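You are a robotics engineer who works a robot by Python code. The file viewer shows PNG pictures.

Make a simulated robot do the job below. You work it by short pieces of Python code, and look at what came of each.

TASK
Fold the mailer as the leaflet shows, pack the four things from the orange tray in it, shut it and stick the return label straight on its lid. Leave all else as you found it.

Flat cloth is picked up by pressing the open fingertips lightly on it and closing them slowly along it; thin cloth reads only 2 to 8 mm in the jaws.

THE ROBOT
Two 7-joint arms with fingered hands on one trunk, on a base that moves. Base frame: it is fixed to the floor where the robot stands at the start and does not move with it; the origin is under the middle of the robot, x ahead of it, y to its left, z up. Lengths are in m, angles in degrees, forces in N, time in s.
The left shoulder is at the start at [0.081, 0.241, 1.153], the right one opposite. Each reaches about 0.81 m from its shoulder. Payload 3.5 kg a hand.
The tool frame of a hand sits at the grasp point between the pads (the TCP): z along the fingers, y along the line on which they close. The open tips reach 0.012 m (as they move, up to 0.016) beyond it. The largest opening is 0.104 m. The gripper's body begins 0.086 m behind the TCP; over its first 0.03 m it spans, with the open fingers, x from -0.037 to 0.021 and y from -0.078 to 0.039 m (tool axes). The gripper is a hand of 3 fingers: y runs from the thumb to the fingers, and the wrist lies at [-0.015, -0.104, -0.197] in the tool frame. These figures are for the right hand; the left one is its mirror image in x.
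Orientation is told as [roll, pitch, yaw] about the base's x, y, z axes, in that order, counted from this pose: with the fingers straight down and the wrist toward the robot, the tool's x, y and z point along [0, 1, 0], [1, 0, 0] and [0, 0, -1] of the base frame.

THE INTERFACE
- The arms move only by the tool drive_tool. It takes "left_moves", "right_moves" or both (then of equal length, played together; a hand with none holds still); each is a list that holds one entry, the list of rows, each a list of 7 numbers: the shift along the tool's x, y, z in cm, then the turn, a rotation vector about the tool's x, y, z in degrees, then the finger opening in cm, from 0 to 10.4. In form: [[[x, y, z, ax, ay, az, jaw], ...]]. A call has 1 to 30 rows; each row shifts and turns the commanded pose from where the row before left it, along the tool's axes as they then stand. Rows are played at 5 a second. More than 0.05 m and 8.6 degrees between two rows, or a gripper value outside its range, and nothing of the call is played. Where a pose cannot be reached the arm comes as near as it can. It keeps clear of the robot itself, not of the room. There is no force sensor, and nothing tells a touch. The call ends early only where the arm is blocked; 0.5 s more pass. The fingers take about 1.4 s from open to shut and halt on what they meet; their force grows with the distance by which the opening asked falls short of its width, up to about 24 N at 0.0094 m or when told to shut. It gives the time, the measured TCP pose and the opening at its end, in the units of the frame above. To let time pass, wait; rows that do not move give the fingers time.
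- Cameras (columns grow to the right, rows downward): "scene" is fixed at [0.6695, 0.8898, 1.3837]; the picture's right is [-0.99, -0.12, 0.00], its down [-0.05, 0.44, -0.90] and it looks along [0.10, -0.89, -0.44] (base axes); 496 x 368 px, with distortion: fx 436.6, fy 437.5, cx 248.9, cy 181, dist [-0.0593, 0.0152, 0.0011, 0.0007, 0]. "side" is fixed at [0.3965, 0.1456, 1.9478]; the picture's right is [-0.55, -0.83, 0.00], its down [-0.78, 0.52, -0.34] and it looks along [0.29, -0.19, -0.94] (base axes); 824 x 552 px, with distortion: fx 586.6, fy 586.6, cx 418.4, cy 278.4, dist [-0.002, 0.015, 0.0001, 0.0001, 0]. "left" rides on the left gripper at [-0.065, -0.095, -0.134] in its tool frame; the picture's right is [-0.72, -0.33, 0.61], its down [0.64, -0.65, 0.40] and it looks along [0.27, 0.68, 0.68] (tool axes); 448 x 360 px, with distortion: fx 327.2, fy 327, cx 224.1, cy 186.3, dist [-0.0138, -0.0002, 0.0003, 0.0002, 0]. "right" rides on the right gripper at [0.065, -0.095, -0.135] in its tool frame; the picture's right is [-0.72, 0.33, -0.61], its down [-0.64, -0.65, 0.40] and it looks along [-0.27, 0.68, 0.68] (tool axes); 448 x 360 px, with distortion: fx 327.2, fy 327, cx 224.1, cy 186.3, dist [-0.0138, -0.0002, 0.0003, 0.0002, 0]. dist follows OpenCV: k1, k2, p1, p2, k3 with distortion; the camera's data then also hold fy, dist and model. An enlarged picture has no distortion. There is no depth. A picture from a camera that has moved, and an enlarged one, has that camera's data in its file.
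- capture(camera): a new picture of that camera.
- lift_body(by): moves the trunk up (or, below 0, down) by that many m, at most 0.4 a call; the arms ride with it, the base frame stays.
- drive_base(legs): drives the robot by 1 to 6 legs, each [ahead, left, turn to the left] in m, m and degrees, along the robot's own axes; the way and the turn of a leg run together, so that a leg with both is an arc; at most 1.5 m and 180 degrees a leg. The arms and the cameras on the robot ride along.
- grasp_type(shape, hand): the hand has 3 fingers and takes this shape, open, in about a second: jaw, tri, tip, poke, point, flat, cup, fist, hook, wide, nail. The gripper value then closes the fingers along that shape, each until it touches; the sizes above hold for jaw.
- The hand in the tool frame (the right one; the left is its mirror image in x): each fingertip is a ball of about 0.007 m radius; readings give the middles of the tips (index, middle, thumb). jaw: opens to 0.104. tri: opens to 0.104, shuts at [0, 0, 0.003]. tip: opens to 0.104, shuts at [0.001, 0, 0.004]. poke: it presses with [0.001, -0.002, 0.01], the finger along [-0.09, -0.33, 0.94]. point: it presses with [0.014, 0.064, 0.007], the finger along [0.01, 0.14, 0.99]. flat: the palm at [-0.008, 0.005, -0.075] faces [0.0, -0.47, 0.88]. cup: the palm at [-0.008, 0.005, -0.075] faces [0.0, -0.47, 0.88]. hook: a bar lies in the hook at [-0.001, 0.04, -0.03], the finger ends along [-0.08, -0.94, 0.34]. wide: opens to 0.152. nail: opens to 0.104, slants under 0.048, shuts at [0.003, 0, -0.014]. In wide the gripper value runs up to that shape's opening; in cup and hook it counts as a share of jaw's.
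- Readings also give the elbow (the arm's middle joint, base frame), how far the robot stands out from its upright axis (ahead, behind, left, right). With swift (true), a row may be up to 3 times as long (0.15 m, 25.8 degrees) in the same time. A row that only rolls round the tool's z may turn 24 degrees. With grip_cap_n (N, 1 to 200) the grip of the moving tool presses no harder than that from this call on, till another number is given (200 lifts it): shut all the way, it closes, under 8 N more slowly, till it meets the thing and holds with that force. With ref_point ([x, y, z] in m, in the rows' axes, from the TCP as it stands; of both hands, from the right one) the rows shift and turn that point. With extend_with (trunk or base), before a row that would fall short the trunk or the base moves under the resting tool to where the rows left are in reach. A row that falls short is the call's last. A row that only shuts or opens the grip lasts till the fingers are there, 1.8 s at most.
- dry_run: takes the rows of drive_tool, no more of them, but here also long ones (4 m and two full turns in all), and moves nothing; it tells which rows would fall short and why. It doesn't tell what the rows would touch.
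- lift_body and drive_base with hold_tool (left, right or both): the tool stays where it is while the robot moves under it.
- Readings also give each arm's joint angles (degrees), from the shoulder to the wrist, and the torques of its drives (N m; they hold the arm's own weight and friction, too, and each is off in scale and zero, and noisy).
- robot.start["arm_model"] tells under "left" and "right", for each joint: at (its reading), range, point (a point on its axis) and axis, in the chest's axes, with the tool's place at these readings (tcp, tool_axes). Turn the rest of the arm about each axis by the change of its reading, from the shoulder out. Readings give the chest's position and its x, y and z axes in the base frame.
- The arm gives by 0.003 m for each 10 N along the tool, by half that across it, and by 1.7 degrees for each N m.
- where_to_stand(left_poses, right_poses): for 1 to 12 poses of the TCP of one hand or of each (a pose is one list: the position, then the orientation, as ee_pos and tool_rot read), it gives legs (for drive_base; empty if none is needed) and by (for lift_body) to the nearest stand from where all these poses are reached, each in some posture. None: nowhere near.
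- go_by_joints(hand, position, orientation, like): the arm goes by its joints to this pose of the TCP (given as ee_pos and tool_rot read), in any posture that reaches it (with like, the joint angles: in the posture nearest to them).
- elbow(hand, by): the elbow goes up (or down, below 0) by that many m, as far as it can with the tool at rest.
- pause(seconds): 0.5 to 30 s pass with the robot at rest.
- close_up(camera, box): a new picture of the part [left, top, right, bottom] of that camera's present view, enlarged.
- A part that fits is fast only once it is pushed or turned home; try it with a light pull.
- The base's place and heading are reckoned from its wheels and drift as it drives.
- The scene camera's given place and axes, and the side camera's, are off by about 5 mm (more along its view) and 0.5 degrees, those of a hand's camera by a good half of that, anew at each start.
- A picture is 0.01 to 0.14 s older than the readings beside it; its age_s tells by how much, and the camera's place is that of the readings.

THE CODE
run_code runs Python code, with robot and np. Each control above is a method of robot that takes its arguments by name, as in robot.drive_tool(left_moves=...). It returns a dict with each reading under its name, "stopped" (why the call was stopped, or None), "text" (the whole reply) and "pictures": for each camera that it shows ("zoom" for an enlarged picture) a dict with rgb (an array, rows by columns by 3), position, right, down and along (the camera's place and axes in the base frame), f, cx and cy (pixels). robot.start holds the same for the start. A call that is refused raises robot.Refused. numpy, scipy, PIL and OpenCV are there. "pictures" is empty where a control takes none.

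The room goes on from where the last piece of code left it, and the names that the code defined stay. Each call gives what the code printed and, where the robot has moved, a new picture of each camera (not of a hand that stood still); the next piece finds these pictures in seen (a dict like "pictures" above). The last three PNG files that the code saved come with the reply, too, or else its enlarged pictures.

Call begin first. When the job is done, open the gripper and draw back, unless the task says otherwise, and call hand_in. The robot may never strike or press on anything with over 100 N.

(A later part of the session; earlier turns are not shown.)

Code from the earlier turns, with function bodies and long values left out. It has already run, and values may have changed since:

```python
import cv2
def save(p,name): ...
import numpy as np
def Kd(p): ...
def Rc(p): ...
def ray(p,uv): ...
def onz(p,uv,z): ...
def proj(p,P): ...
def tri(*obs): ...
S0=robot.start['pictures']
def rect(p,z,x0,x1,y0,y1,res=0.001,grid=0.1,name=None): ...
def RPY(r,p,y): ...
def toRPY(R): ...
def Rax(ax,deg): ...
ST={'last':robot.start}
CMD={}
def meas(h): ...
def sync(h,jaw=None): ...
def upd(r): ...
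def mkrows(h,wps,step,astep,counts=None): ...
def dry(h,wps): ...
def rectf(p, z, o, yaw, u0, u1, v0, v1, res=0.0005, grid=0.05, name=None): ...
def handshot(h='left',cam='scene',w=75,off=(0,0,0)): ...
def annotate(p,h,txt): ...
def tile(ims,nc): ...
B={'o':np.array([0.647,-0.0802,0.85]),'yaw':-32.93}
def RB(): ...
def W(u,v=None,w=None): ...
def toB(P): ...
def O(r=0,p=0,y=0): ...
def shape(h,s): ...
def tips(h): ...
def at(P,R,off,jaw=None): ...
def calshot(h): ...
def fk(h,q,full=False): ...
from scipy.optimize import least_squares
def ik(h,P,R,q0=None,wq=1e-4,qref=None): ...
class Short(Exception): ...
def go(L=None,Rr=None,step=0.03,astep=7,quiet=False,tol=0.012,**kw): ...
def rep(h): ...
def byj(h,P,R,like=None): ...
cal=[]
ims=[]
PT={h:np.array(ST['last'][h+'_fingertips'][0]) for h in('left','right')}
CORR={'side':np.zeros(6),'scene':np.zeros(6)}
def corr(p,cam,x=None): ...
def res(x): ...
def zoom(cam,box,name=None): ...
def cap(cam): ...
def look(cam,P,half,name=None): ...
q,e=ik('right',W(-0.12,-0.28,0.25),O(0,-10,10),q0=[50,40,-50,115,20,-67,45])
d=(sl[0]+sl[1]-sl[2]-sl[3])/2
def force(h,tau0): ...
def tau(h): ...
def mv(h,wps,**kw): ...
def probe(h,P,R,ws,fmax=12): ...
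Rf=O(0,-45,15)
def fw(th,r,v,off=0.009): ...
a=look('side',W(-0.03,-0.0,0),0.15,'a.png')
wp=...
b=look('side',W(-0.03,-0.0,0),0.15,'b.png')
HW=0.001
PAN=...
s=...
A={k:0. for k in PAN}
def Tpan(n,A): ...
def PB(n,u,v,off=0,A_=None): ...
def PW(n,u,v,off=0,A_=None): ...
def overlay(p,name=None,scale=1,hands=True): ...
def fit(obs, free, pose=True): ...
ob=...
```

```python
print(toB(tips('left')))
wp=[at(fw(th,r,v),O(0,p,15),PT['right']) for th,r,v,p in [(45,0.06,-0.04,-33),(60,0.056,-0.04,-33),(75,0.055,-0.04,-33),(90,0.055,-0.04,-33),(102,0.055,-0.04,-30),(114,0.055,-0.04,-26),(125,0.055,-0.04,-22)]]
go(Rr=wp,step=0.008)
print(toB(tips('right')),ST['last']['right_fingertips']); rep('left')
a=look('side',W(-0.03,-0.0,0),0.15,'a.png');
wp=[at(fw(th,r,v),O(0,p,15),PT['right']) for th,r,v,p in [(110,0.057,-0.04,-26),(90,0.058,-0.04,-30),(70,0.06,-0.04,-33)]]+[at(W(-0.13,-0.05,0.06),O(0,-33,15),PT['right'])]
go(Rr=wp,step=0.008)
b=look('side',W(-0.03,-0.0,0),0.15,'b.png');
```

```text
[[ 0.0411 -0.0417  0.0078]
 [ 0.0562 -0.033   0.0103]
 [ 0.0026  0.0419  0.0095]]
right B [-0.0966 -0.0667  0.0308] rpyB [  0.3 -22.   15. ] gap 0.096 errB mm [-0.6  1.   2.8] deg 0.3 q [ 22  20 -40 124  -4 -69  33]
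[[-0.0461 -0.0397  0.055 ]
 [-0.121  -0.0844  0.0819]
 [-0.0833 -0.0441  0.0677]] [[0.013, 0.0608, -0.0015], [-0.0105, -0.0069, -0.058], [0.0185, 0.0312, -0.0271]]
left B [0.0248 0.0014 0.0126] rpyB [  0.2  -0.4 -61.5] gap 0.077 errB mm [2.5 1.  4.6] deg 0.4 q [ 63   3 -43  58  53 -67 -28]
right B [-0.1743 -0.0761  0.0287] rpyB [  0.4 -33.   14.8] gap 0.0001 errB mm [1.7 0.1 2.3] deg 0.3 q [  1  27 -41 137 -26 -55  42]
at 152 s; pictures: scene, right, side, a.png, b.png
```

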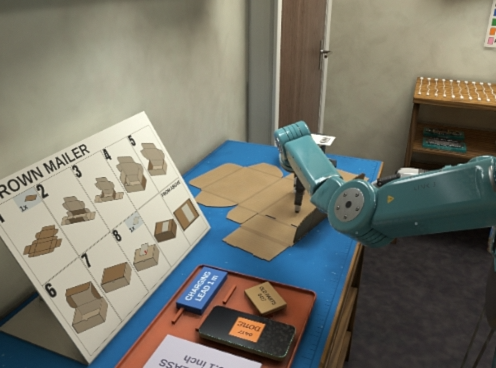

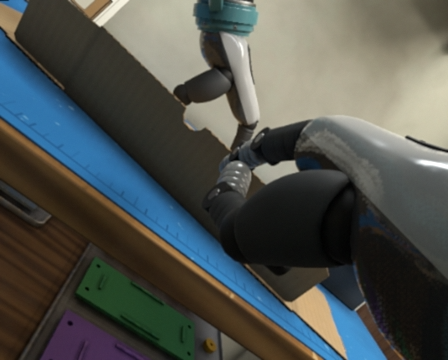

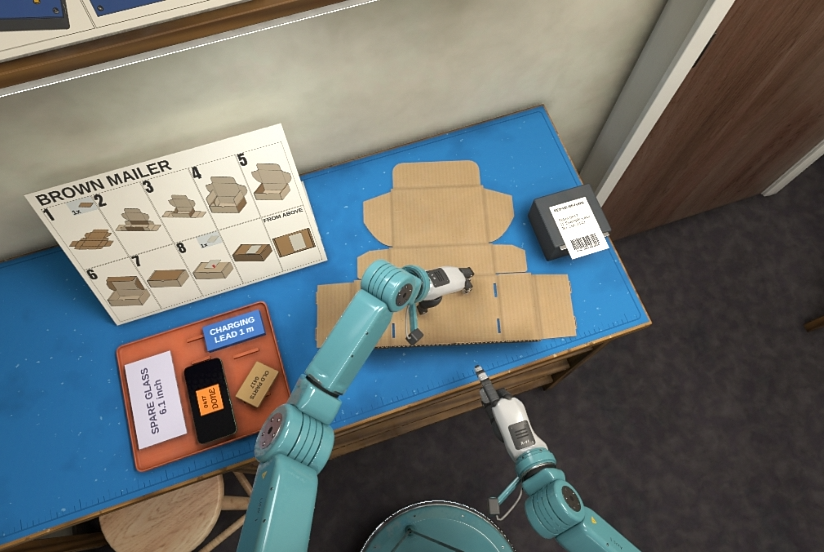

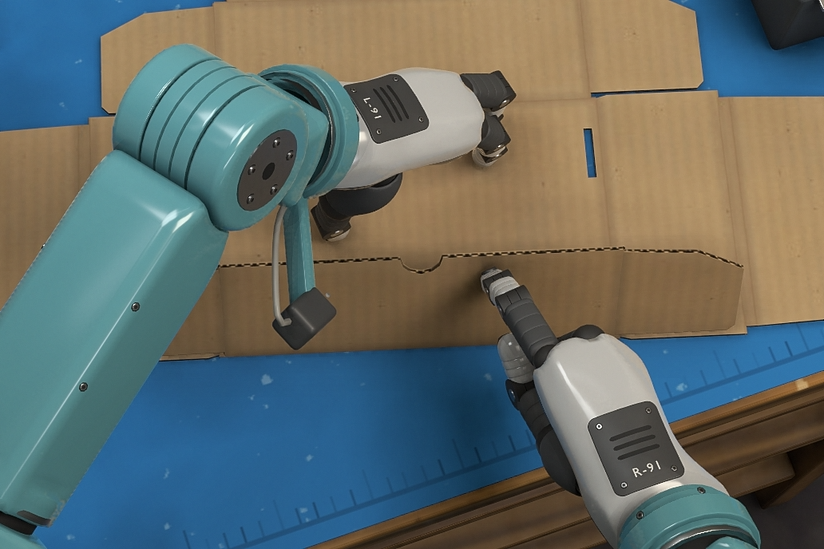

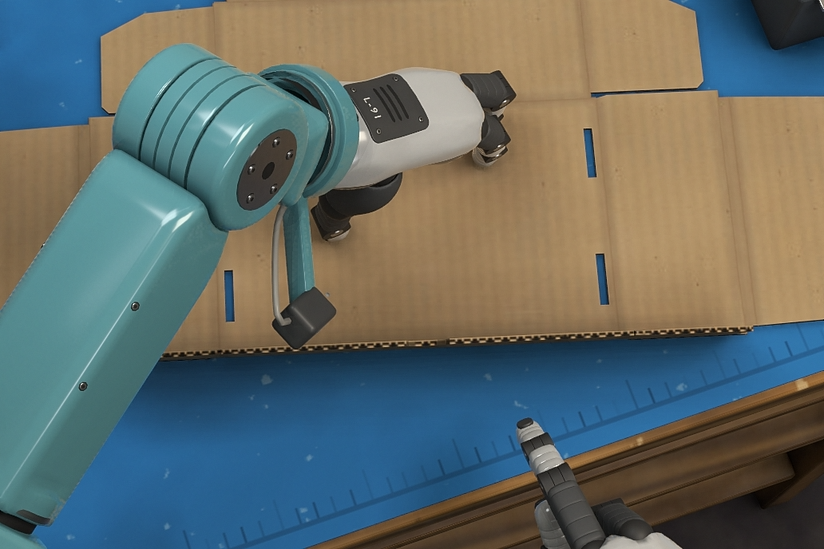

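```python
ob=[(b,(589.5,152.5),'base',.0365,-.1015),(b,(602,279),'base',-.0365,-.1015),(b,(229,296),'base',-.0365,.1015),(b,(717,91),'base',.07,-.176),(b,(90,117),'base',.07,.176)]
fit(ob+[(a,(625,248),'F',-.136,-.105),(a,(441,255),'F',-.136,-.01),(a,(400,258),'F',-.136,.01)],['F'])
fit([(b,(631,332),'F',-.136,-.105),(b,(447,341),'F',-.136,-.01)],['F'],pose=False)
overlay(b,'b.png');
```

```text
B [ 0.6346 -0.09    0.854 ] -31.56 {'F': 119.4} res mm [0.4 0.4 0.3 0.2 0.5 0.5 0.5 1. ]
B [ 0.6346 -0.09    0.854 ] -31.56 {'F': 78.2} res mm [2.  0.4]
at 152 s; pictures: b.png
```

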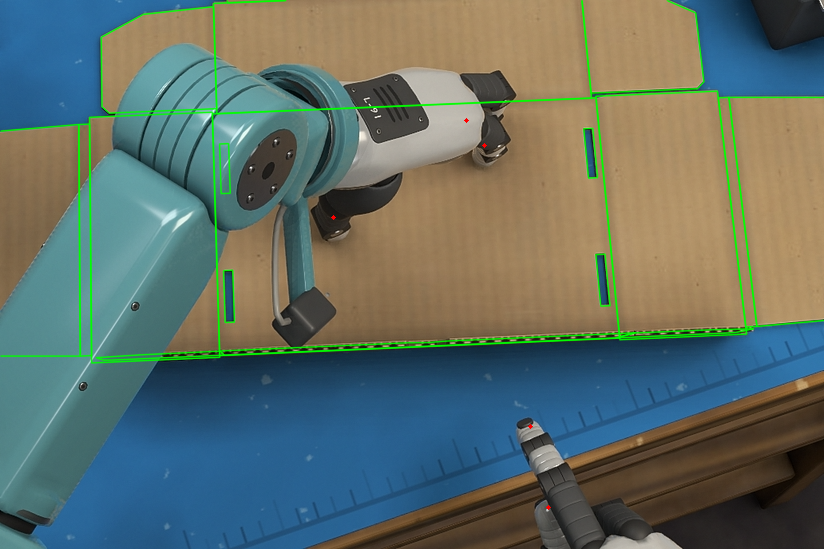

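```python
wp=[at(fw(th,r,v),O(0,p,15),PT['right']) for th,r,v,p in [(70,0.058,-0.04,-33),(90,0.055,-0.04,-30),(105,0.055,-0.04,-26),(120,0.055,-0.04,-20),(131,0.055,-0.04,-14),(140,0.055,-0.04,-10)]]
go(Rr=wp,step=0.008)
print(toB(tips('right')),ST['last']['right_fingertips']); rep('left')
a=look('side',W(-0.03,-0.0,0),0.15,'a.png');
wp=[at(fw(th,r,v),O(0,p,15),PT['right']) for th,r,v,p in [(125,0.057,-0.04,-15),(105,0.058,-0.04,-22),(85,0.06,-0.04,-28)]]+[at(W(-0.12,-0.05,0.065),O(0,-30,15),PT['right'])]
go(Rr=wp,step=0.008)
b=look('side',W(-0.03,-0.0,0),0.15,'b.png');
```

```text
right B [-0.0868 -0.0672  0.0361] rpyB [  0.2 -10.1  15.3] gap 0.0961 errB mm [0.6 1.4 3.8] deg 0.4 q [ 33  18 -38 119  10 -83  30]
[[-0.0337 -0.0369  0.0459]
 [-0.1003 -0.082   0.092 ]
 [-0.0666 -0.0427  0.0683]] [[0.0153, 0.06, 0.0008], [-0.0105, -0.0069, -0.058], [0.0185, 0.0312, -0.0271]]
left B [0.0241 0.0022 0.0126] rpyB [  0.2  -0.4 -61.8] gap 0.0771 errB mm [2.3 1.  4.6] deg 0.4 q [ 63   3 -43  58  53 -67 -28]
right B [-0.1633 -0.0761  0.0371] rpyB [  0.  -30.1  15.3] gap 0.0961 errB mm [4.3 0.6 3. ] deg 0.3 q [  7  28 -41 137 -18 -61  40]
at 158 s; pictures: scene, right, side, a.png, b.png
```

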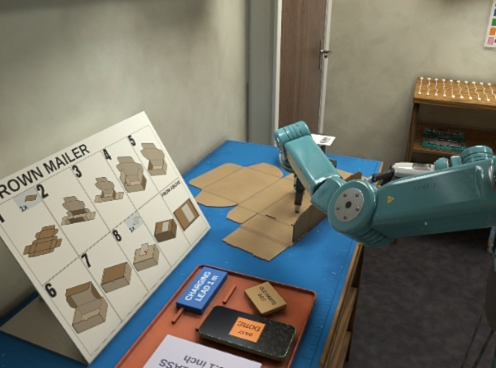

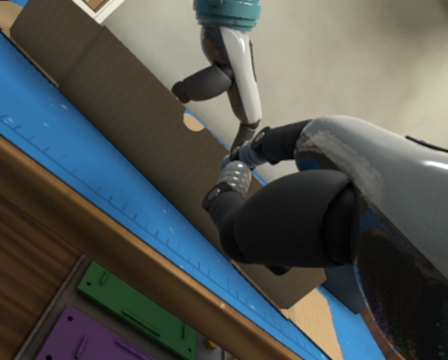

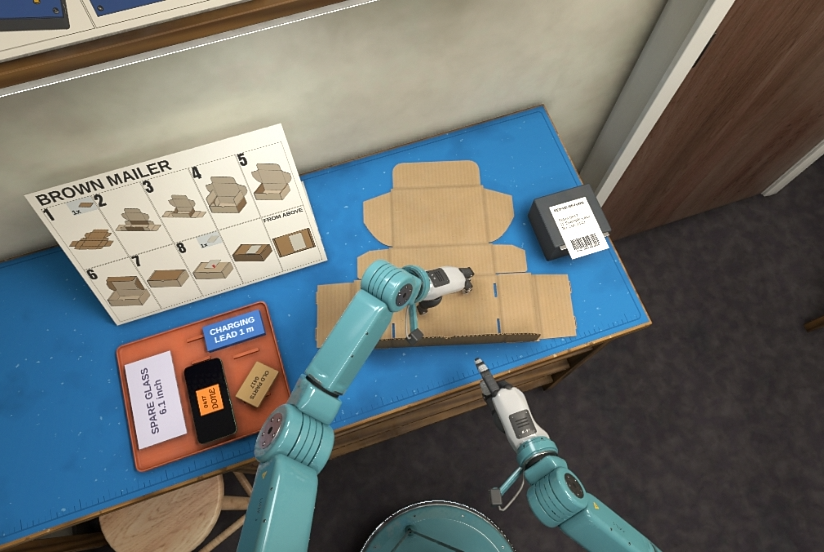

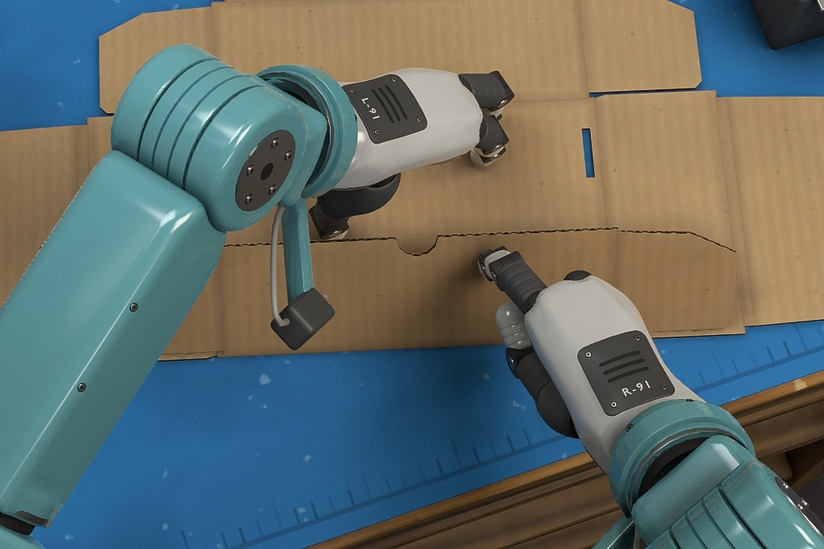

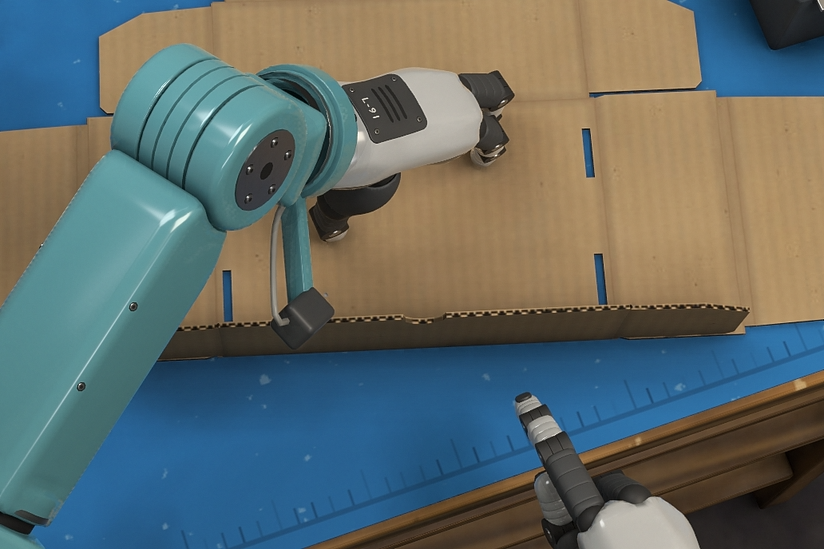

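```python
fit([(b,(588.5,152.5),'base',.0365,-.1015),(b,(716,91),'base',.07,-.176),(b,(89,117),'base',.07,.176),(b,(625,307),'F',-.136,-.105),(b,(444,314),'F',-.136,-.01)],['F'])
go(L=[(W(0.025,0.0,0.12),None),(W(-0.03,0.2,0.16),O(0,-10,-20))],Rr=[at(W(-0.13,-0.1,0.09),O(0,-25,15),PT['right']),(W(-0.08,-0.22,0.14),O(0,-10,15))])
s=cap('side')
e=onz(s,[(648,322),(400,404),(130,492)],0.854); print(e); d=e[2]-e[0]; TY=np.degrees(np.arctan2(-d[0],d[1])); print(TY)
rectf(s,0.854,e[0],TY,-0.1,0.62,-0.1,1.1,res=0.001,name='a.png');
```

```text
B [ 0.6348 -0.0897  0.854 ] -31.8 {'F': 89.8} res mm [0.5 0.7 1.3 2.4 0.6]
NOTE ['right hand out of reach, approached as far as the arm can: row 4 (row 4: joint 4 at its end (1 is at the shoulder); short by 0.014 m and 1.0 degrees)']
STOPPED None ['left', 'right']
left B [0.0265 0.0001 0.1168] rpyB [  0.   -0.2 -61.7] gap 0.0768 errB mm [  56.5 -199.9  -43.2] deg 42.8 q [ 72   4 -40  64  55 -80 -21]
right B [-0.1725 -0.1154  0.0562] rpyB [  0.1 -26.2  15.1] gap 0.0961 errB mm [-92.5 104.6 -83.8] deg 16.2 q [  8  35 -36 144  -7 -67  38]
Traceback (most recent call last):
  File "code29", line 3, in <module>
    go(L=[(W(0.025,0.0,0.12),None),(W(-0.03,0.2,0.16),O(0,-10,-20))],Rr=[at(W(-0.13,-0.1,0.09),O(0,-25,15),PT['right']),(W(-0.08,-0.22,0.14),O(0,-10,15))])
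    ~~^^^^^^^^^^^^^^^^^^^^^^^^^^^^^^^^^^^^^^^^^^^^^^^^^^^^^^^^^^^^^^^^^^^^^^^^^^^^^^^^^^^^^^^^^^^^^^^^^^^^^^^^^^^^^^^^^^^^^^^^^^^^^^^^^^^^^^^^^^^^^^^^^^^^^
  File "code12", line 32, in go
    raise Short()
Short
at 160 s; pictures: scene, right, left, side
```

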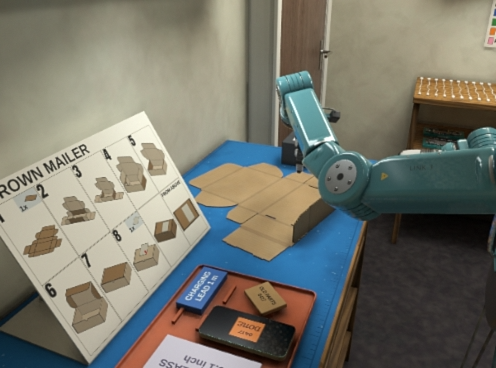

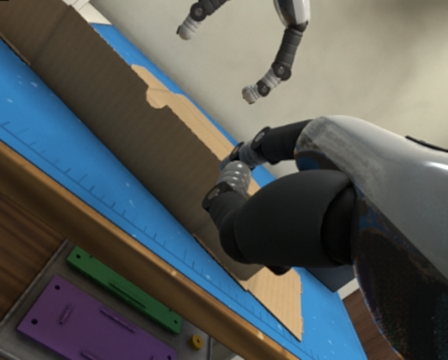

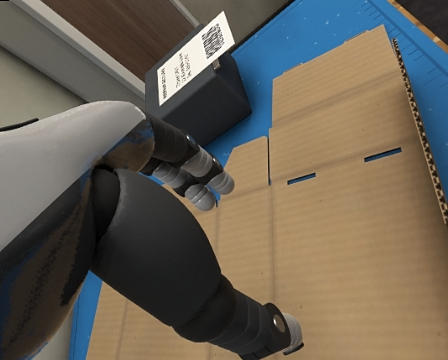

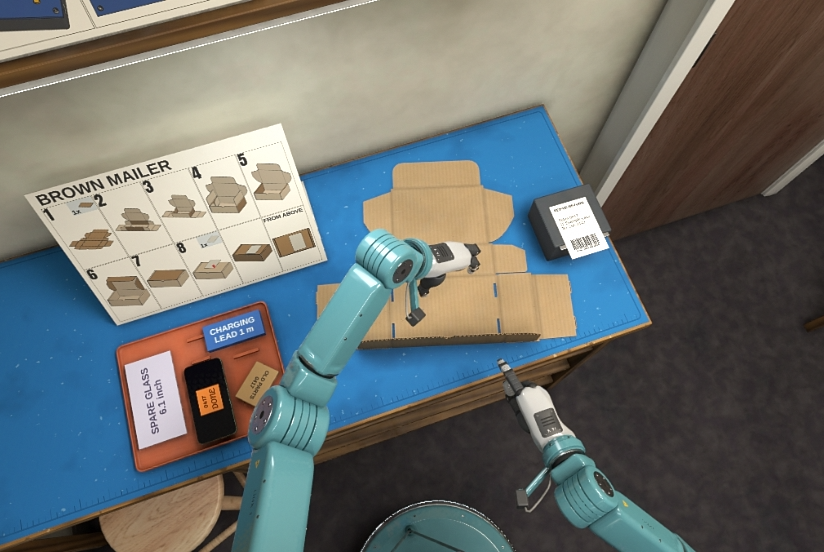

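```python
_go=go
def go(L=None,Rr=None,check=True,**kw):
    if check:
        for h,w in(('left',L),('right',Rr)):
            if w is None: continue
            rows,_,_=mkrows(h,w,10,170)
            for r_ in rows: r_[6]=min(r_[6],CMD[h][2] if False else r_[6])
            if len(rows)<=30:
                t=robot.dry_run(**{h+'_moves':[rows]})['text']
                if not t.startswith('every row is in reach'):
                    print('DRY',h,t); raise Short()
    return _go(L=L,Rr=Rr,**kw)
r=upd(robot.lift_body(by=0.09)); sync('left'); sync('right'); print(r['chest position']); rep('left'); rep('right')
go(L=[(W(-0.03,0.2,0.2),O(0,-10,-20))],Rr=[(W(-0.1,-0.25,0.17),O(0,-10,15))])
s=cap('side')
e=onz(s,[(648,322),(400,404),(130,492)],0.854); print(e); d=e[2]-e[0]; TY=np.degrees(np.arctan2(-d[0],d[1])); print(TY)
rectf(s,0.854,e[0],TY,-0.1,0.62,-0.1,1.1,res=0.001,name='a.png');
```

```text
[0.1741, 0.2197, 1.2812]
left B [0.0277 0.0002 0.2079] rpyB [ -0.1  -0.1 -61.7] gap 0.0768 errB mm [0. 0. 0.] deg 0.0 q [ 70  -2 -33  53  50 -79 -29]
right B [-0.1722 -0.1138  0.1465] rpyB [  0.2 -26.2  15.2] gap 0.0961 errB mm [0. 0. 0.] deg 0.0 q [  0  20 -24 140  -1 -66  19]
left B [-0.031   0.2015  0.1986] rpyB [ -0.1 -10.  -19.9] gap 0.0768 errB mm [-1.   1.5 -1.4] deg 0.1 q [ 39  28 -21 110  34 -83  14]
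right B [-0.1014 -0.2516  0.1713] rpyB [  0.1 -10.2  15. ] gap 0.0961 errB mm [-1.4 -1.6  1.3] deg 0.2 q [ 22  35  -8 122  37 -80  11]
[[ 0.395  -0.4012  0.854 ]
 [ 0.5335  0.0818  0.854 ]
 [ 0.6715  0.5543  0.854 ]]
-16.141529887159333
at 164 s; pictures: scene, right, left, side, a.png
```

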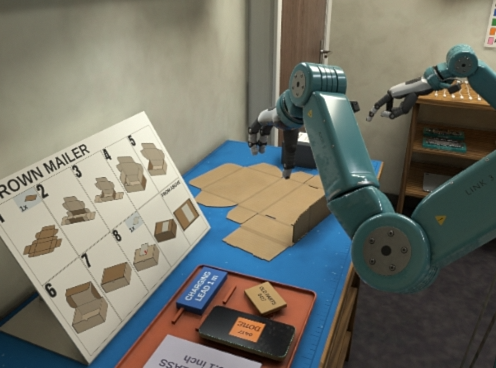

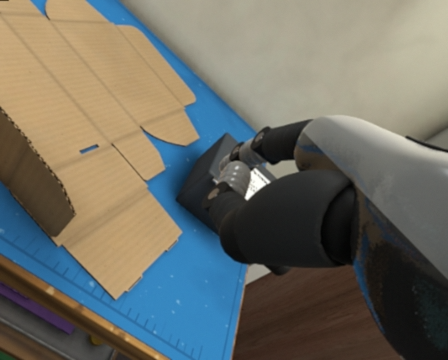

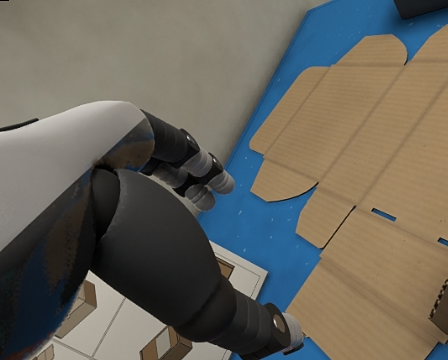

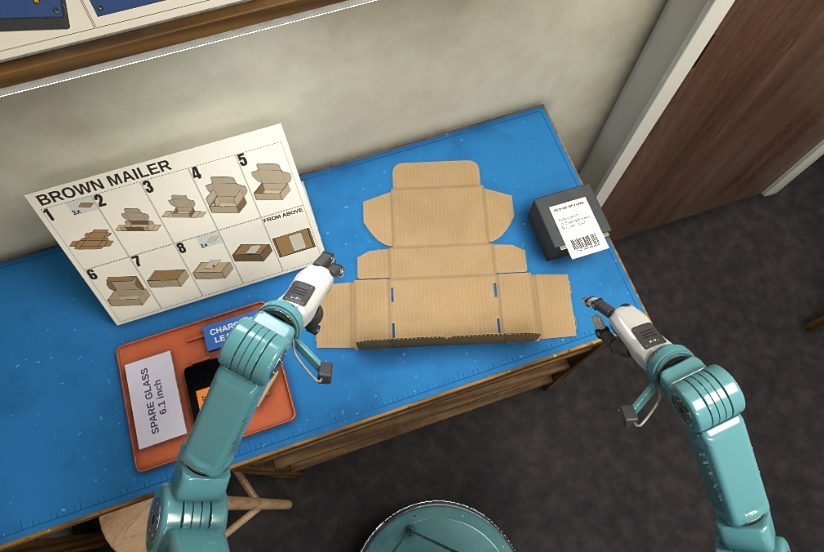

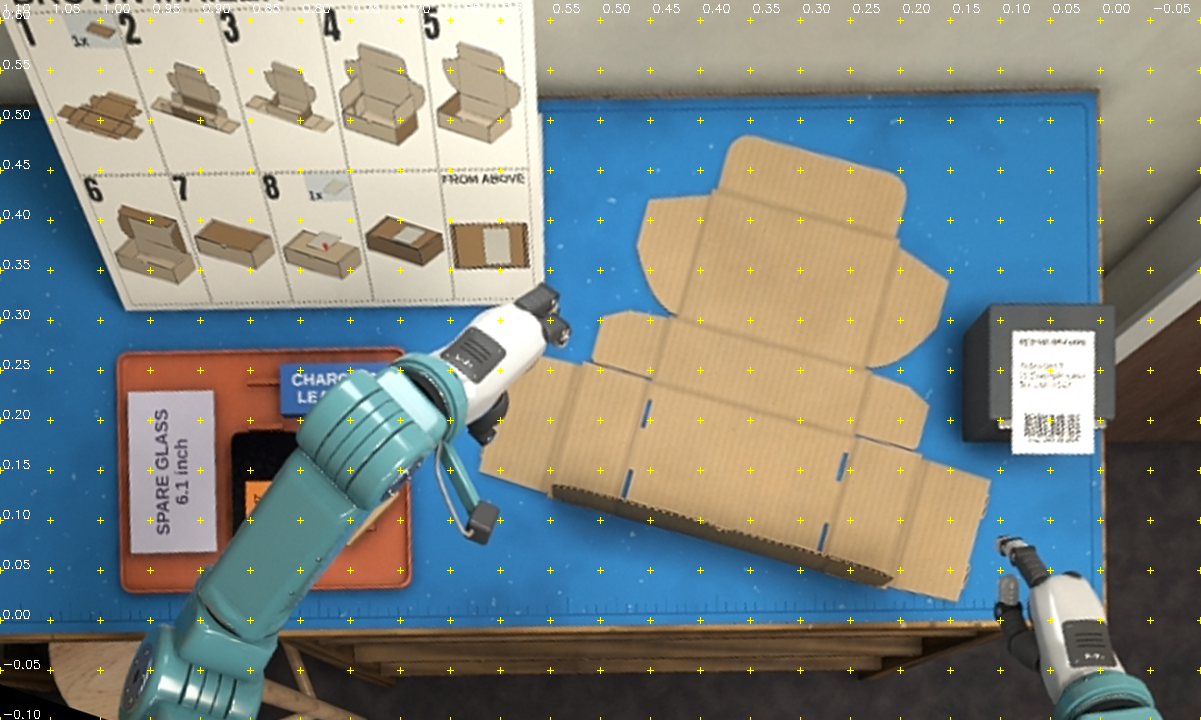

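```python
TO=e[0].copy(); RT=Rax([0,0,1],TY)
def WT(t,s,w): return TO+RT@np.array([t,s,w])
def toT(P): return (np.array(P)-TO)@RT
def OT(r=0,p=0,y=0): return RT@RPY(r,p,y)
r=upd(robot.drive_base(legs=[[0.044,-0.143,0],[0,0,17.2]])); print(r['stopped'],r['robot x, y, heading'],toT(list(r['robot x, y, heading'][:2])+[0.854]))
sync('left');sync('right')
shape('left','point')
def calshot(h):
    T=tips(h)[0]; e={'T':T,'h':h}
    for cam,w in(('side',46),('scene',31)):
        uv=proj(corr(S0[cam],cam),T)[0]; asp=824/552 if cam=='side' else 496/368
        z=zoom(cam,[uv[0]-w*asp,uv[1]-w,uv[0]+w*asp,uv[1]+w]); e[cam]=z
        c=proj(z,T)[0]; M=np.array([[2,0,120-2*c[0]],[0,2,120-2*c[1]]]); im=cv2.warpAffine(z['rgb'],M,(240,240),flags=cv2.INTER_CUBIC)
        cv2.drawMarker(im,(120,120),(255,0,0),cv2.MARKER_CROSS,8,1); cv2.putText(im,'%d %s'%(len(cal),cam),(3,15),0,0.5,(255,255,0),1); ims.append(im); e[cam+'c']=c
    cal.append(e)
cal=[];ims=[]
PT['left']=np.array(ST['last']['left_fingertips'][0])
for P in [(0.1,0.52,0.15),(0.15,0.35,0.15),(0.02,0.5,0.12)]:
    go(L=[at(WT(*P),OT(0,-35,-5),PT['left'])]); upd(robot.pause(seconds=0.5)); calshot('left')
go(L=[(WT(-0.03,0.62,0.1),OT(0,-20,0))])
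for P in [(0.1,0.25,0.15),(0.15,0.42,0.15),(0.02,0.22,0.12)]:
    go(Rr=[at(WT(*P),OT(0,-35,10),PT['right'])]); upd(robot.pause(seconds=0.5)); calshot('right')
save(tile(ims,4),'a.png')
```

```text
None [0.1075, 0.089, -16.2] [-0.4124  0.391   0.    ]
left B [-0.1419  0.1407  0.1093] rpyB [  0.4 -35.   10.3] gap 0.0 errB mm [-2.2  1.2 -0.4] deg 0.4 q [ -4  18 -25 128 -23 -49  35]
left B [-0.0468 -0.0111  0.11  ] rpyB [  0.  -35.1  10.6] gap 0.0 errB mm [-1.1 -0.4  0.3] deg 0.1 q [ 20   0 -50 101 -41 -61  53]
left B [-0.2108  0.0996  0.0779] rpyB [  0.  -35.1  10.6] gap 0.0 errB mm [ 0.6  1.  -1.8] deg 0.1 q [ -7  31 -45 131 -47 -56  64]
left B [-0.2379  0.1973  0.1005] rpyB [ -0.1 -20.1  15.5] gap 0.0 errB mm [-2.  -0.5  0.5] deg 0.2 q [ -4  50 -30 142 -10 -69  59]
right B [-0.0483 -0.1576  0.1159] rpyB [ -0.  -34.9  25.8] gap 0.0961 errB mm [ 1.8 -0.3  1.2] deg 0.2 q [ -5  15 -15 128  -5 -44  18]
right B [-0.0469  0.0207  0.1163] rpyB [  0.1 -34.9  25.7] gap 0.0961 errB mm [0.9 0.7 1.6] deg 0.2 q [ 20   6 -47 106 -32 -57  48]
right B [-0.1171 -0.2092  0.0849] rpyB [  0.1 -34.9  25.7] gap 0.0961 errB mm [ 1.9 -1.5  0.2] deg 0.2 q [-16  45 -29 134 -36 -42  66]
at 183 s; pictures: scene, right, left, side, a.png
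```

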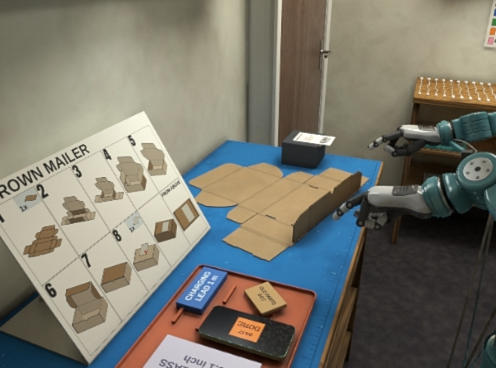

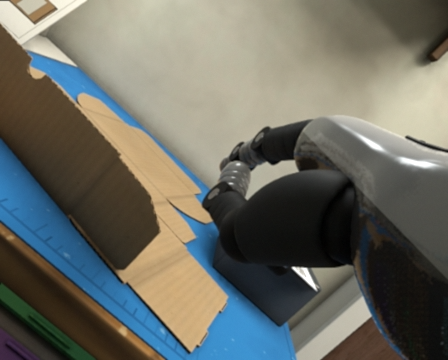

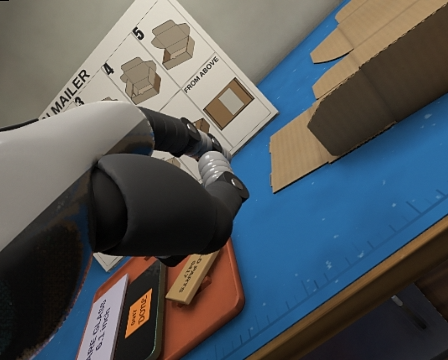

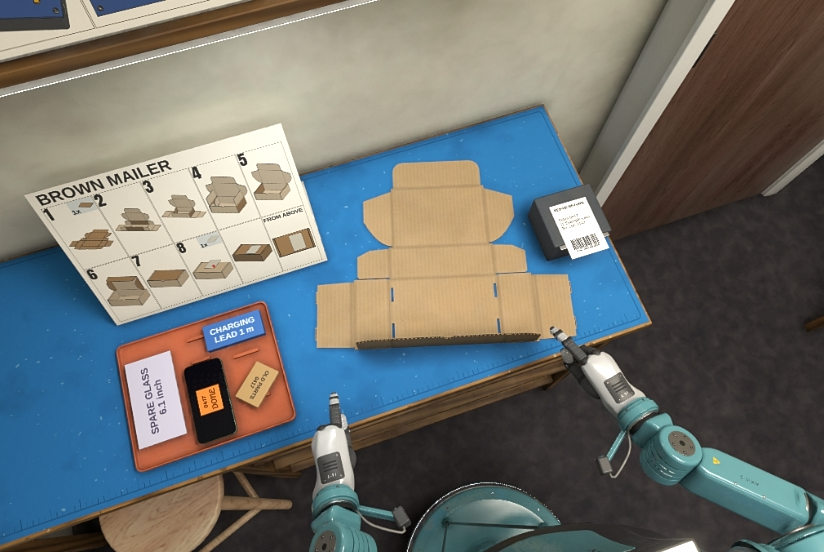

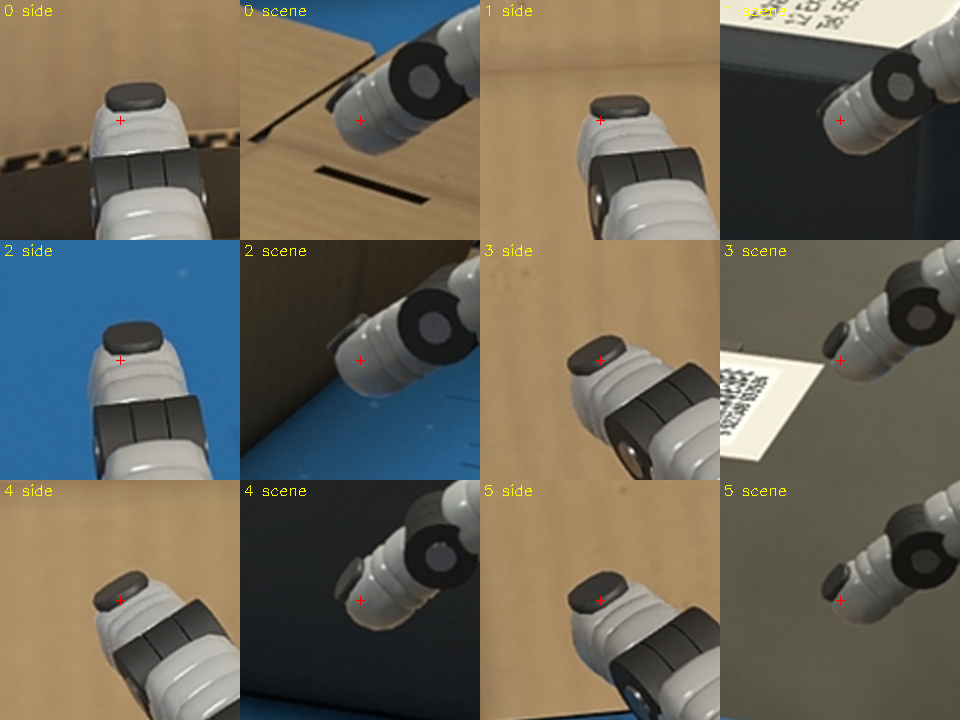

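```python
sidepx=[(136,135),(138,145),(133,134),(131,142),(134,138),(130,138)]
scenepx=[(131,119),(136,122),(130,120),(141,109),(137,116),(139,112)]
def recal(cal,sidepx,scenepx,apply=True):
    global TO
    ds=[]
    for e_,a_,b_ in zip(cal,sidepx,scenepx):
        X,er=tri((e_['side'],e_['sidec']+(np.array(a_)-120)/2),(e_['scene'],e_['scenec']+(np.array(b_)-120)/2)); ds.append(X-e_['T']); print(e_['h'],((X-e_['T'])@RT*1000).round(1),er)
    d=np.mean(ds,0); d[2]=0
    if apply:
        for c in CORR: CORR[c][:3]-=d
        TO=TO-d; B['o']=B['o']-d
recal(cal,sidepx,scenepx)
b=look('side',W(0.05,0,0),0.2); overlay(b,'b.png');
```

```text
left [-2.1 -1.5 -0.3] [0.0005, 0.0005]
left [-3.6 -1.3 -0.6] [0.0006, 0.0006]
left [-2.  -1.1 -0.3] [0.0004, 0.0004]
right [-4.5  0.7  3.4] [0.0, 0.0]
right [-3.3 -0.9  0.9] [0.0002, 0.0002]
right [-3.6  0.5  2.7] [0.0002, 0.0002]
at 183 s; pictures: b.png
```

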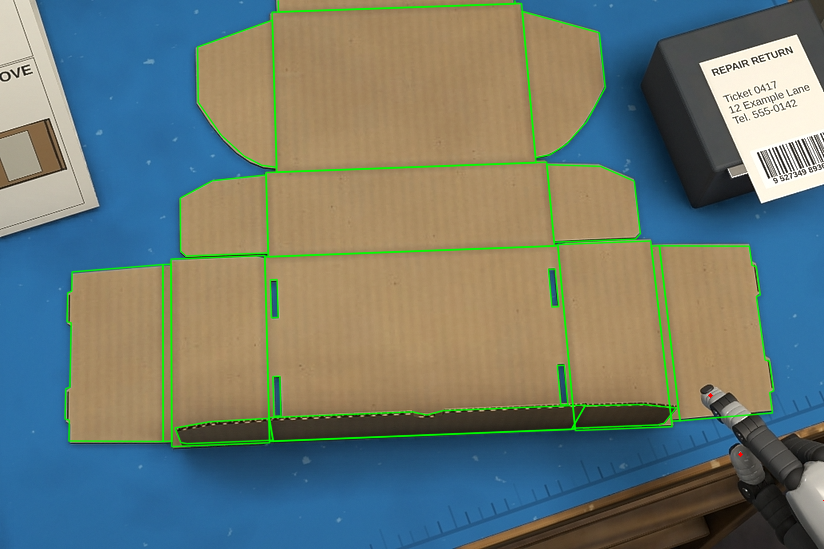

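```python
shape('right','jaw')
go(Rr=[(W(-0.069,-0.1,0.15),O(0,0,10),6),(W(-0.069,0.0,0.12),O(0,0,0),4),(W(-0.069,0.0,0.04),O(0,0,0),4)])
look('right',W(-0.069,0,0.04),0.08,'a.png')
go(Rr=[(None,None,0)],grip_cap_n=15)
print(ST['last']['right_fingertips'])
b=look('side',W(0.05,0,0),0.2); overlay(b,'b.png');
```

```text
right B [-0.0674 -0.0005  0.041 ] rpyB [-0.3 -0.1  0.1] gap 0.0403 errB mm [ 1.6 -0.5  1. ] deg 0.3 q [ 40   2 -56  87  -5 -94  69]
right B [-0.0674 -0.0005  0.0411] rpyB [-0.1 -0.2 -0. ] gap 0.0001 errB mm [ 1.6 -0.5  1.1] deg 0.2 q [ 40   2 -56  87  -5 -94  69]
[[0.0067, 0.0029, 0.0043], [-0.0115, 0.0054, 0.0033], [-0.0002, -0.009, 0.0034]]
at 190 s; pictures: scene, right, side, a.png, b.png
```

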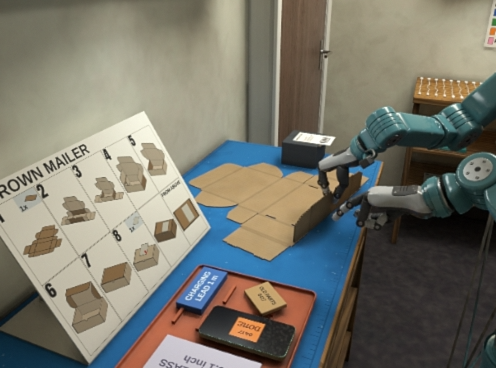

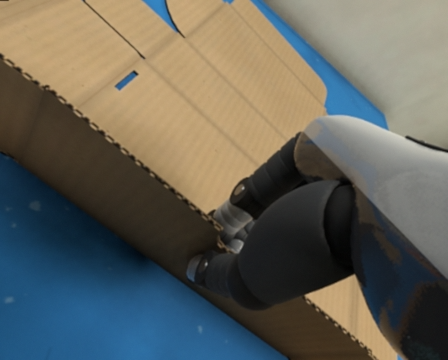

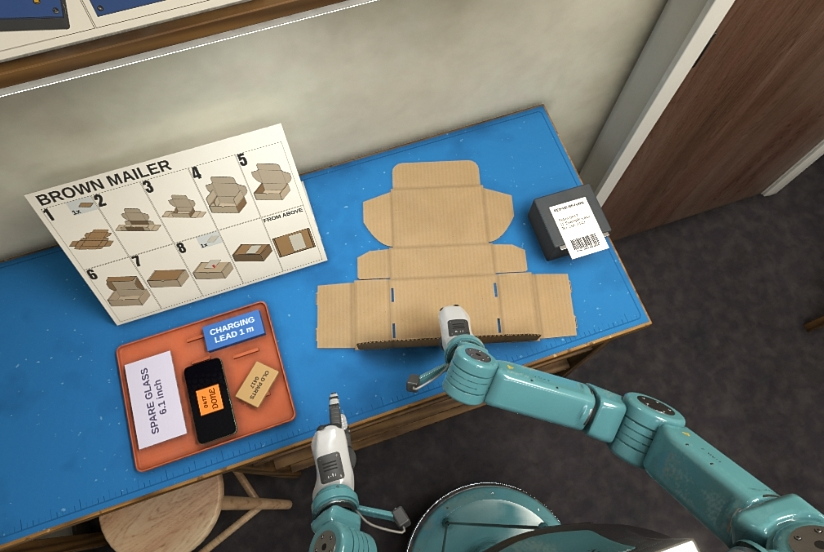

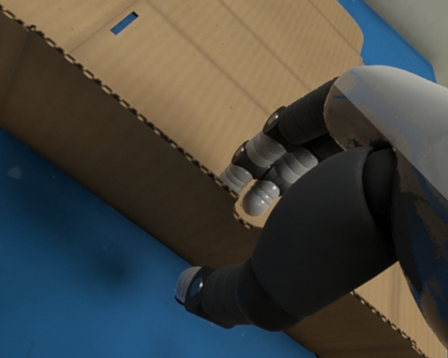

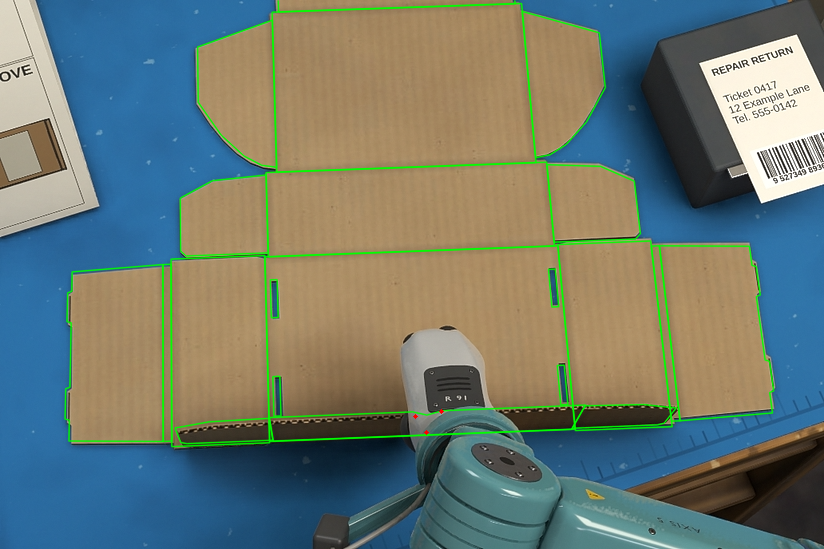

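```python
go(L=[(WT(0.0,0.68,0.15),OT(0,-15,-5))])
go(Rr=[(W(-0.069,0,0.043),None),(WT(0.0,0.39,0.044),OT(0,0,-4)),(WT(0.04-0.069,0.39,0.043),OT(0,0,0)),(WT(0.04-0.069,0.39,0.04),OT(0,0,0))],step=0.01,astep=2)
B['o']=WT(0.04,0.39,0); B['yaw']=TY
b=look('side',W(0.08,0,0),0.23); overlay(b,'b.png');
```

```text
left B [-0.2235  0.2655  0.1512] rpyB [  0.3 -15.2  10.6] gap 0.0 errB mm [-0.3  1.9  1.2] deg 0.4 q [  4  69 -18 139  21 -60  56]
right B [-0.1718 -0.0241  0.0405] rpyB [-0.2  0.4 15.7] gap 0.0001 errB mm [ 1.1 -0.7  0.5] deg 0.4 q [ 31  11 -64 112  -5 -98  64]
at 194 s; pictures: scene, right, left, side, b.png
```

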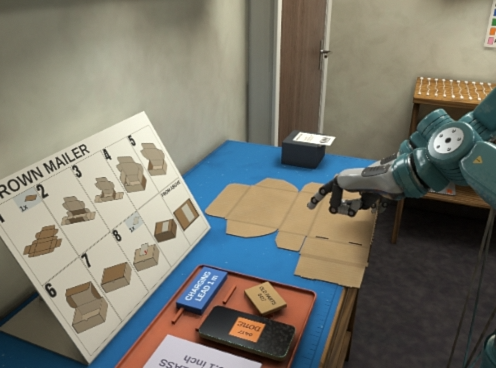

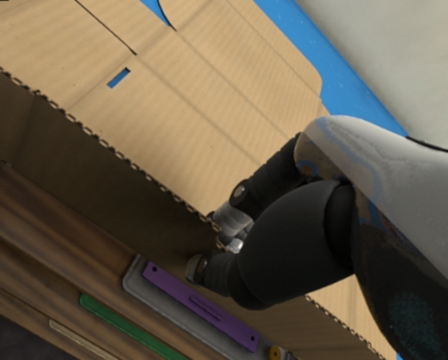

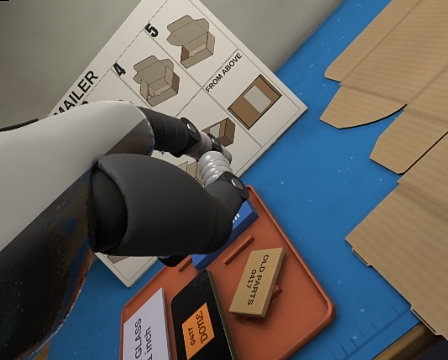

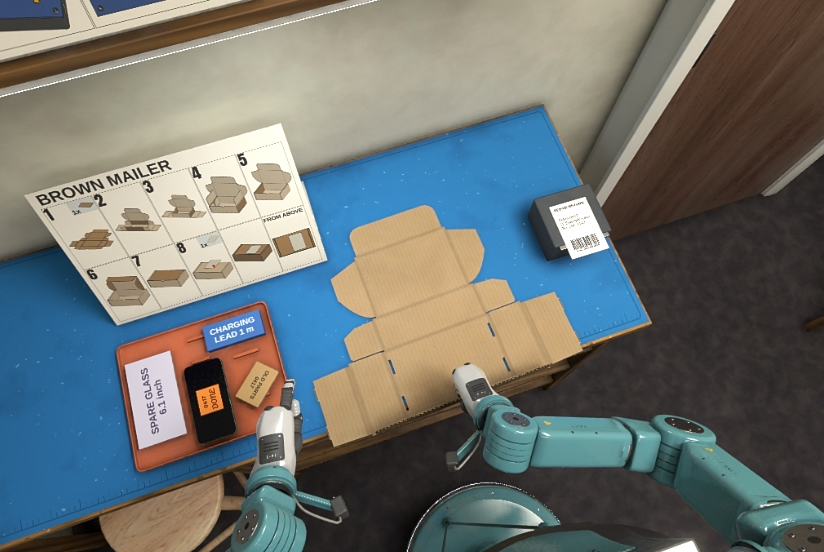

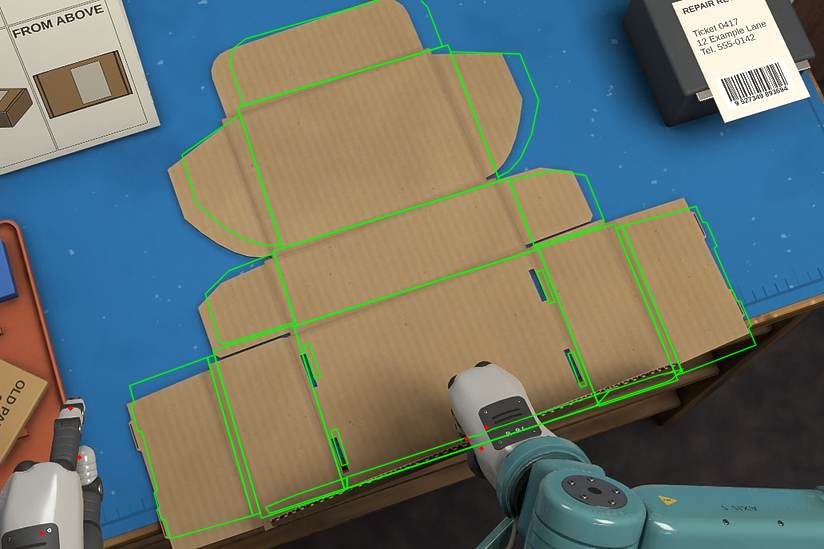

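```python
go(Rr=[(WT(-0.035,0.39,0.041),OT(0,0,-2))],step=0.005,astep=1)
r=upd(robot.lift_body(by=-0.12,hold_tool='both')); print(r['stopped'],r['chest position']); rep('left'); rep('right')
sync('left');sync('right')
b=look('side',W(0.08,0,0),0.23); overlay(b,'a.png');
P0,Rr0=CMD['right'][:2]; t0=tau('right')
go(Rr=[(P0+RT@[0.001,0,-0.007],None),(P0+RT@[0.003,0,-0.015],None)],step=0.002); print(force('right',t0))
c=look('scene',W(0.08,0,0.03),0.2,'b.png')
```

```text
right B [-0.0738 -0.0014  0.0418] rpyB [ 0.1  0.  -1.9] gap 0.0001 errB mm [ 1.2 -1.4  0.8] deg 0.2 q [ 30  10 -65 112  -7 -99  66]
None [0.1424, 0.0804, 1.248]
left B [-0.0413  0.2914  0.1525] rpyB [  0.5 -15.2  -5.1] gap 0.0 errB mm [-1.3  1.4  2.5] deg 0.5 q [  6  73 -14 144  26 -63  58]
right B [-0.0733 -0.0002  0.0426] rpyB [ 0.1 -0.1 -2. ] gap 0.0001 errB mm [ 1.7 -0.2  1.6] deg 0.1 q [  32    9  -64  117   -6 -106   64]
right B [-0.0726  0.0014  0.0302] rpyB [ 0.1 -0.2 -1.8] gap 0.0001 errB mm [-2.3  1.6  2.6] deg 0.2 q [  32    9  -64  115   -7 -103   64]
[-4.4  2.6 10. ]
at 199 s; pictures: scene, right, side, a.png, b.png
```

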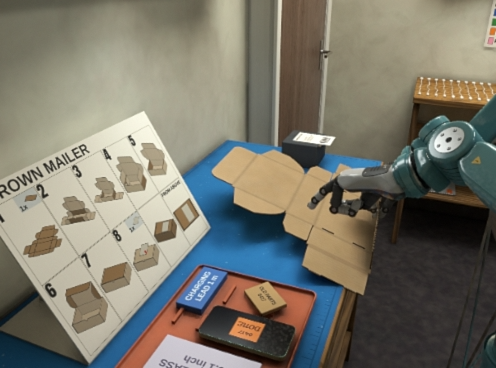

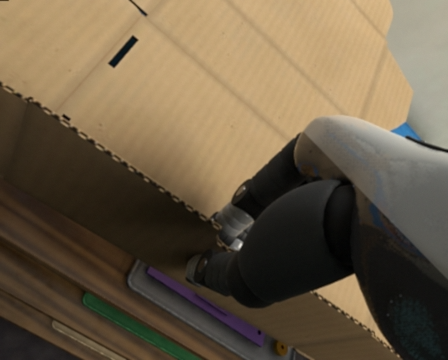

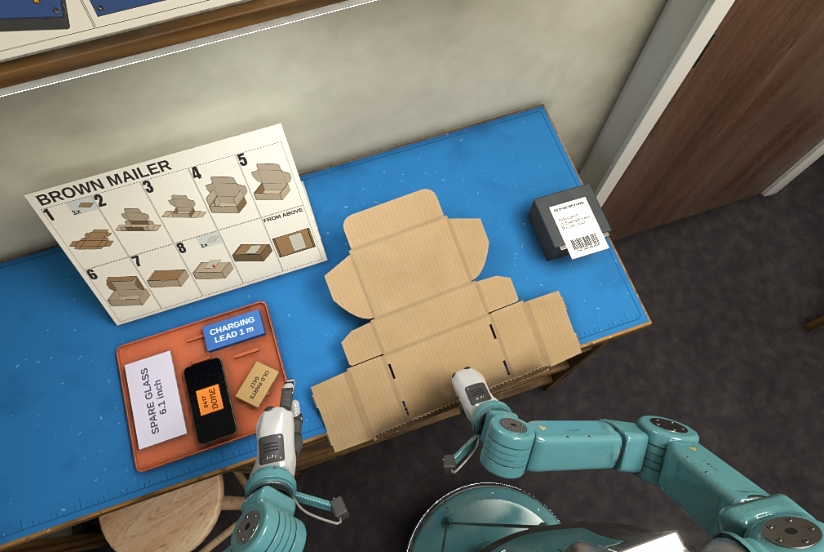

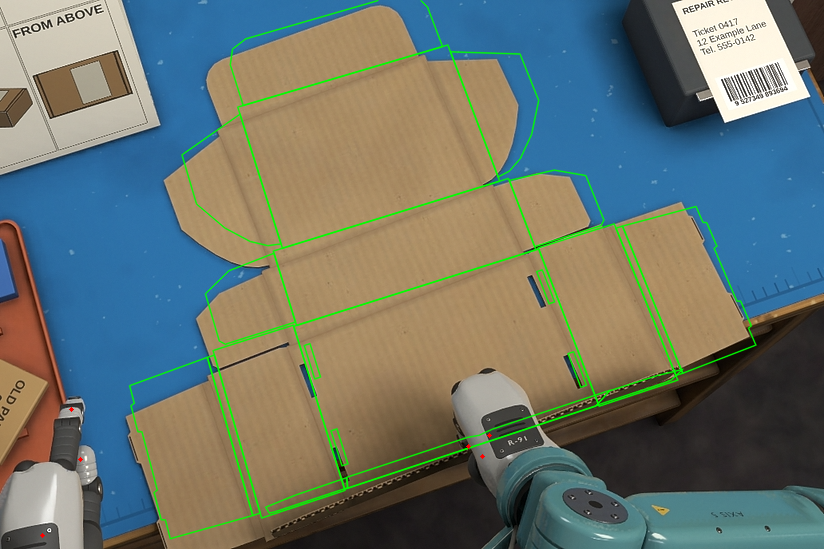

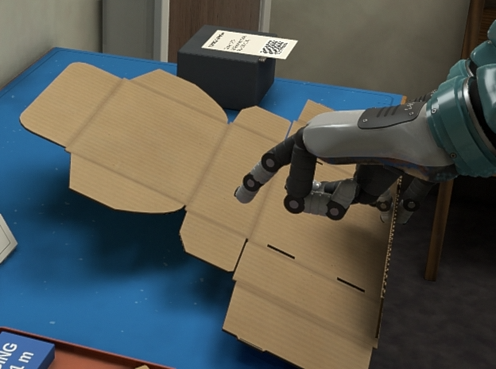

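```python
s=cap('side'); 
for nm,a_,b_ in [('lidhingeL',(369,320),(187,207)),('wingLrear',(329,292),(107,209)),('wingLfar',(325,274),(70,187)),('lidfarL',(345,245),(66,150)),('earL',(341,341),(181,234)),('lidhingeR',(476,282),(230,124)),('KhingeL',(385,357),(246,240))]:
    X,er=tri((s,a_),(c,b_)); print(nm,toB(X),er)
fit([(b,(537,291),'base',.0365,-.1015),(b,(573,371),'base',-.0365,-.1015),(b,(307,381),'base',.0365,.1015),(b,(339,461),'base',-.0365,.1015),(b,(164,181),'base',.243,.155),(b,(497,60),'base',.243,-.155)],[])
```

```text
lidhingeL [0.1116 0.122  0.0595] [0.0005, 0.0005]
wingLrear [0.1775 0.1761 0.0732] [0.004, 0.004]
wingLfar [0.2126 0.1742 0.0869] [0.0001, 0.0001]
lidfarL [0.2451 0.123  0.0998] [0.0055, 0.0055]
earL [0.0934 0.1815 0.0639] [0.0045, 0.0045]
lidhingeR [ 0.1247 -0.0898  0.0557] [0.0022, 0.0022]
KhingeL [0.0483 0.114  0.0301] [0.004, 0.004]
B [ 0.5394 -0.0302  0.854 ] -12.65 {} res mm [0.5 0.7 1.1 2.9 1.4 1.1]
at 199 s; pictures: none, as the robot has not moved
```

```python
go(L=[at(W(0.08,0.24,0.14),O(0,-20,-40),PT['left']),at(W(0.1,0.23,0.13),O(0,-25,-70),PT['left'])])
keep=[c_.copy() if hasattr(c_,'copy') else c_ for c_ in CMD['right']]
r=upd(robot.lift_body(by=-0.09,hold_tool='both')); print(r['stopped'],r['chest position']); rep('left'); rep('right')
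for P,R in [(W(0.17,0.125,0.04),O(0,-28,-85)),(W(0.17,0.18,0.04),O(0,-28,-85)),(W(0.11,0.09,0.11),O(0,-28,-90)),(W(0.0,0.08,0.08),O(0,-15,-92))]:
    print(ik('left',*at(P,R,PT['left'])[:2]))
print(toB(fk('left',ST['last']['left_joint angles'],True)[2][1]))
```

```text
left B [0.0909 0.2894 0.0985] rpyB [ -0.6 -25.3 -70.1] gap 0.0 errB mm [-0.8 -2.  -1.3] deg 0.7 q [ 41  52 -31  73 117 -66 -75]
None [0.1603, 0.0762, 1.1757]
left B [0.0923 0.2912 0.0997] rpyB [ -0.6 -25.2 -69.9] gap 0.0 errB mm [ 0.6 -0.2 -0.1] deg 0.6 q [ 45  60 -29  86 119 -66 -64]
right B [-0.0634 -0.0009  0.0293] rpyB [ 0.3 -0.1 -5.3] gap 0.0001 errB mm [-0.4  1.4  1.7] deg 0.2 q [  26   -4  -52  125  -20 -115   44]
(array([ 70.1,  21.9, -40.2,  24.5, 111.3, -83.1, -98. ]), 0.0001)
(array([  74.7,   22.9,  -39.5,   11.6,  110.4,  -89.3, -106.4]), 0.0062)
(array([ 61.4,  34.4, -40.6,  66.3, 113.6, -76.9, -74. ]), 0.0)
(array([ 51.9,  47.9, -43.6, 102.4, 102.6, -69.1, -52.9]), 0.0)
[-0.3599  0.2598  0.3186]
at 203 s; pictures: scene, left, side
```

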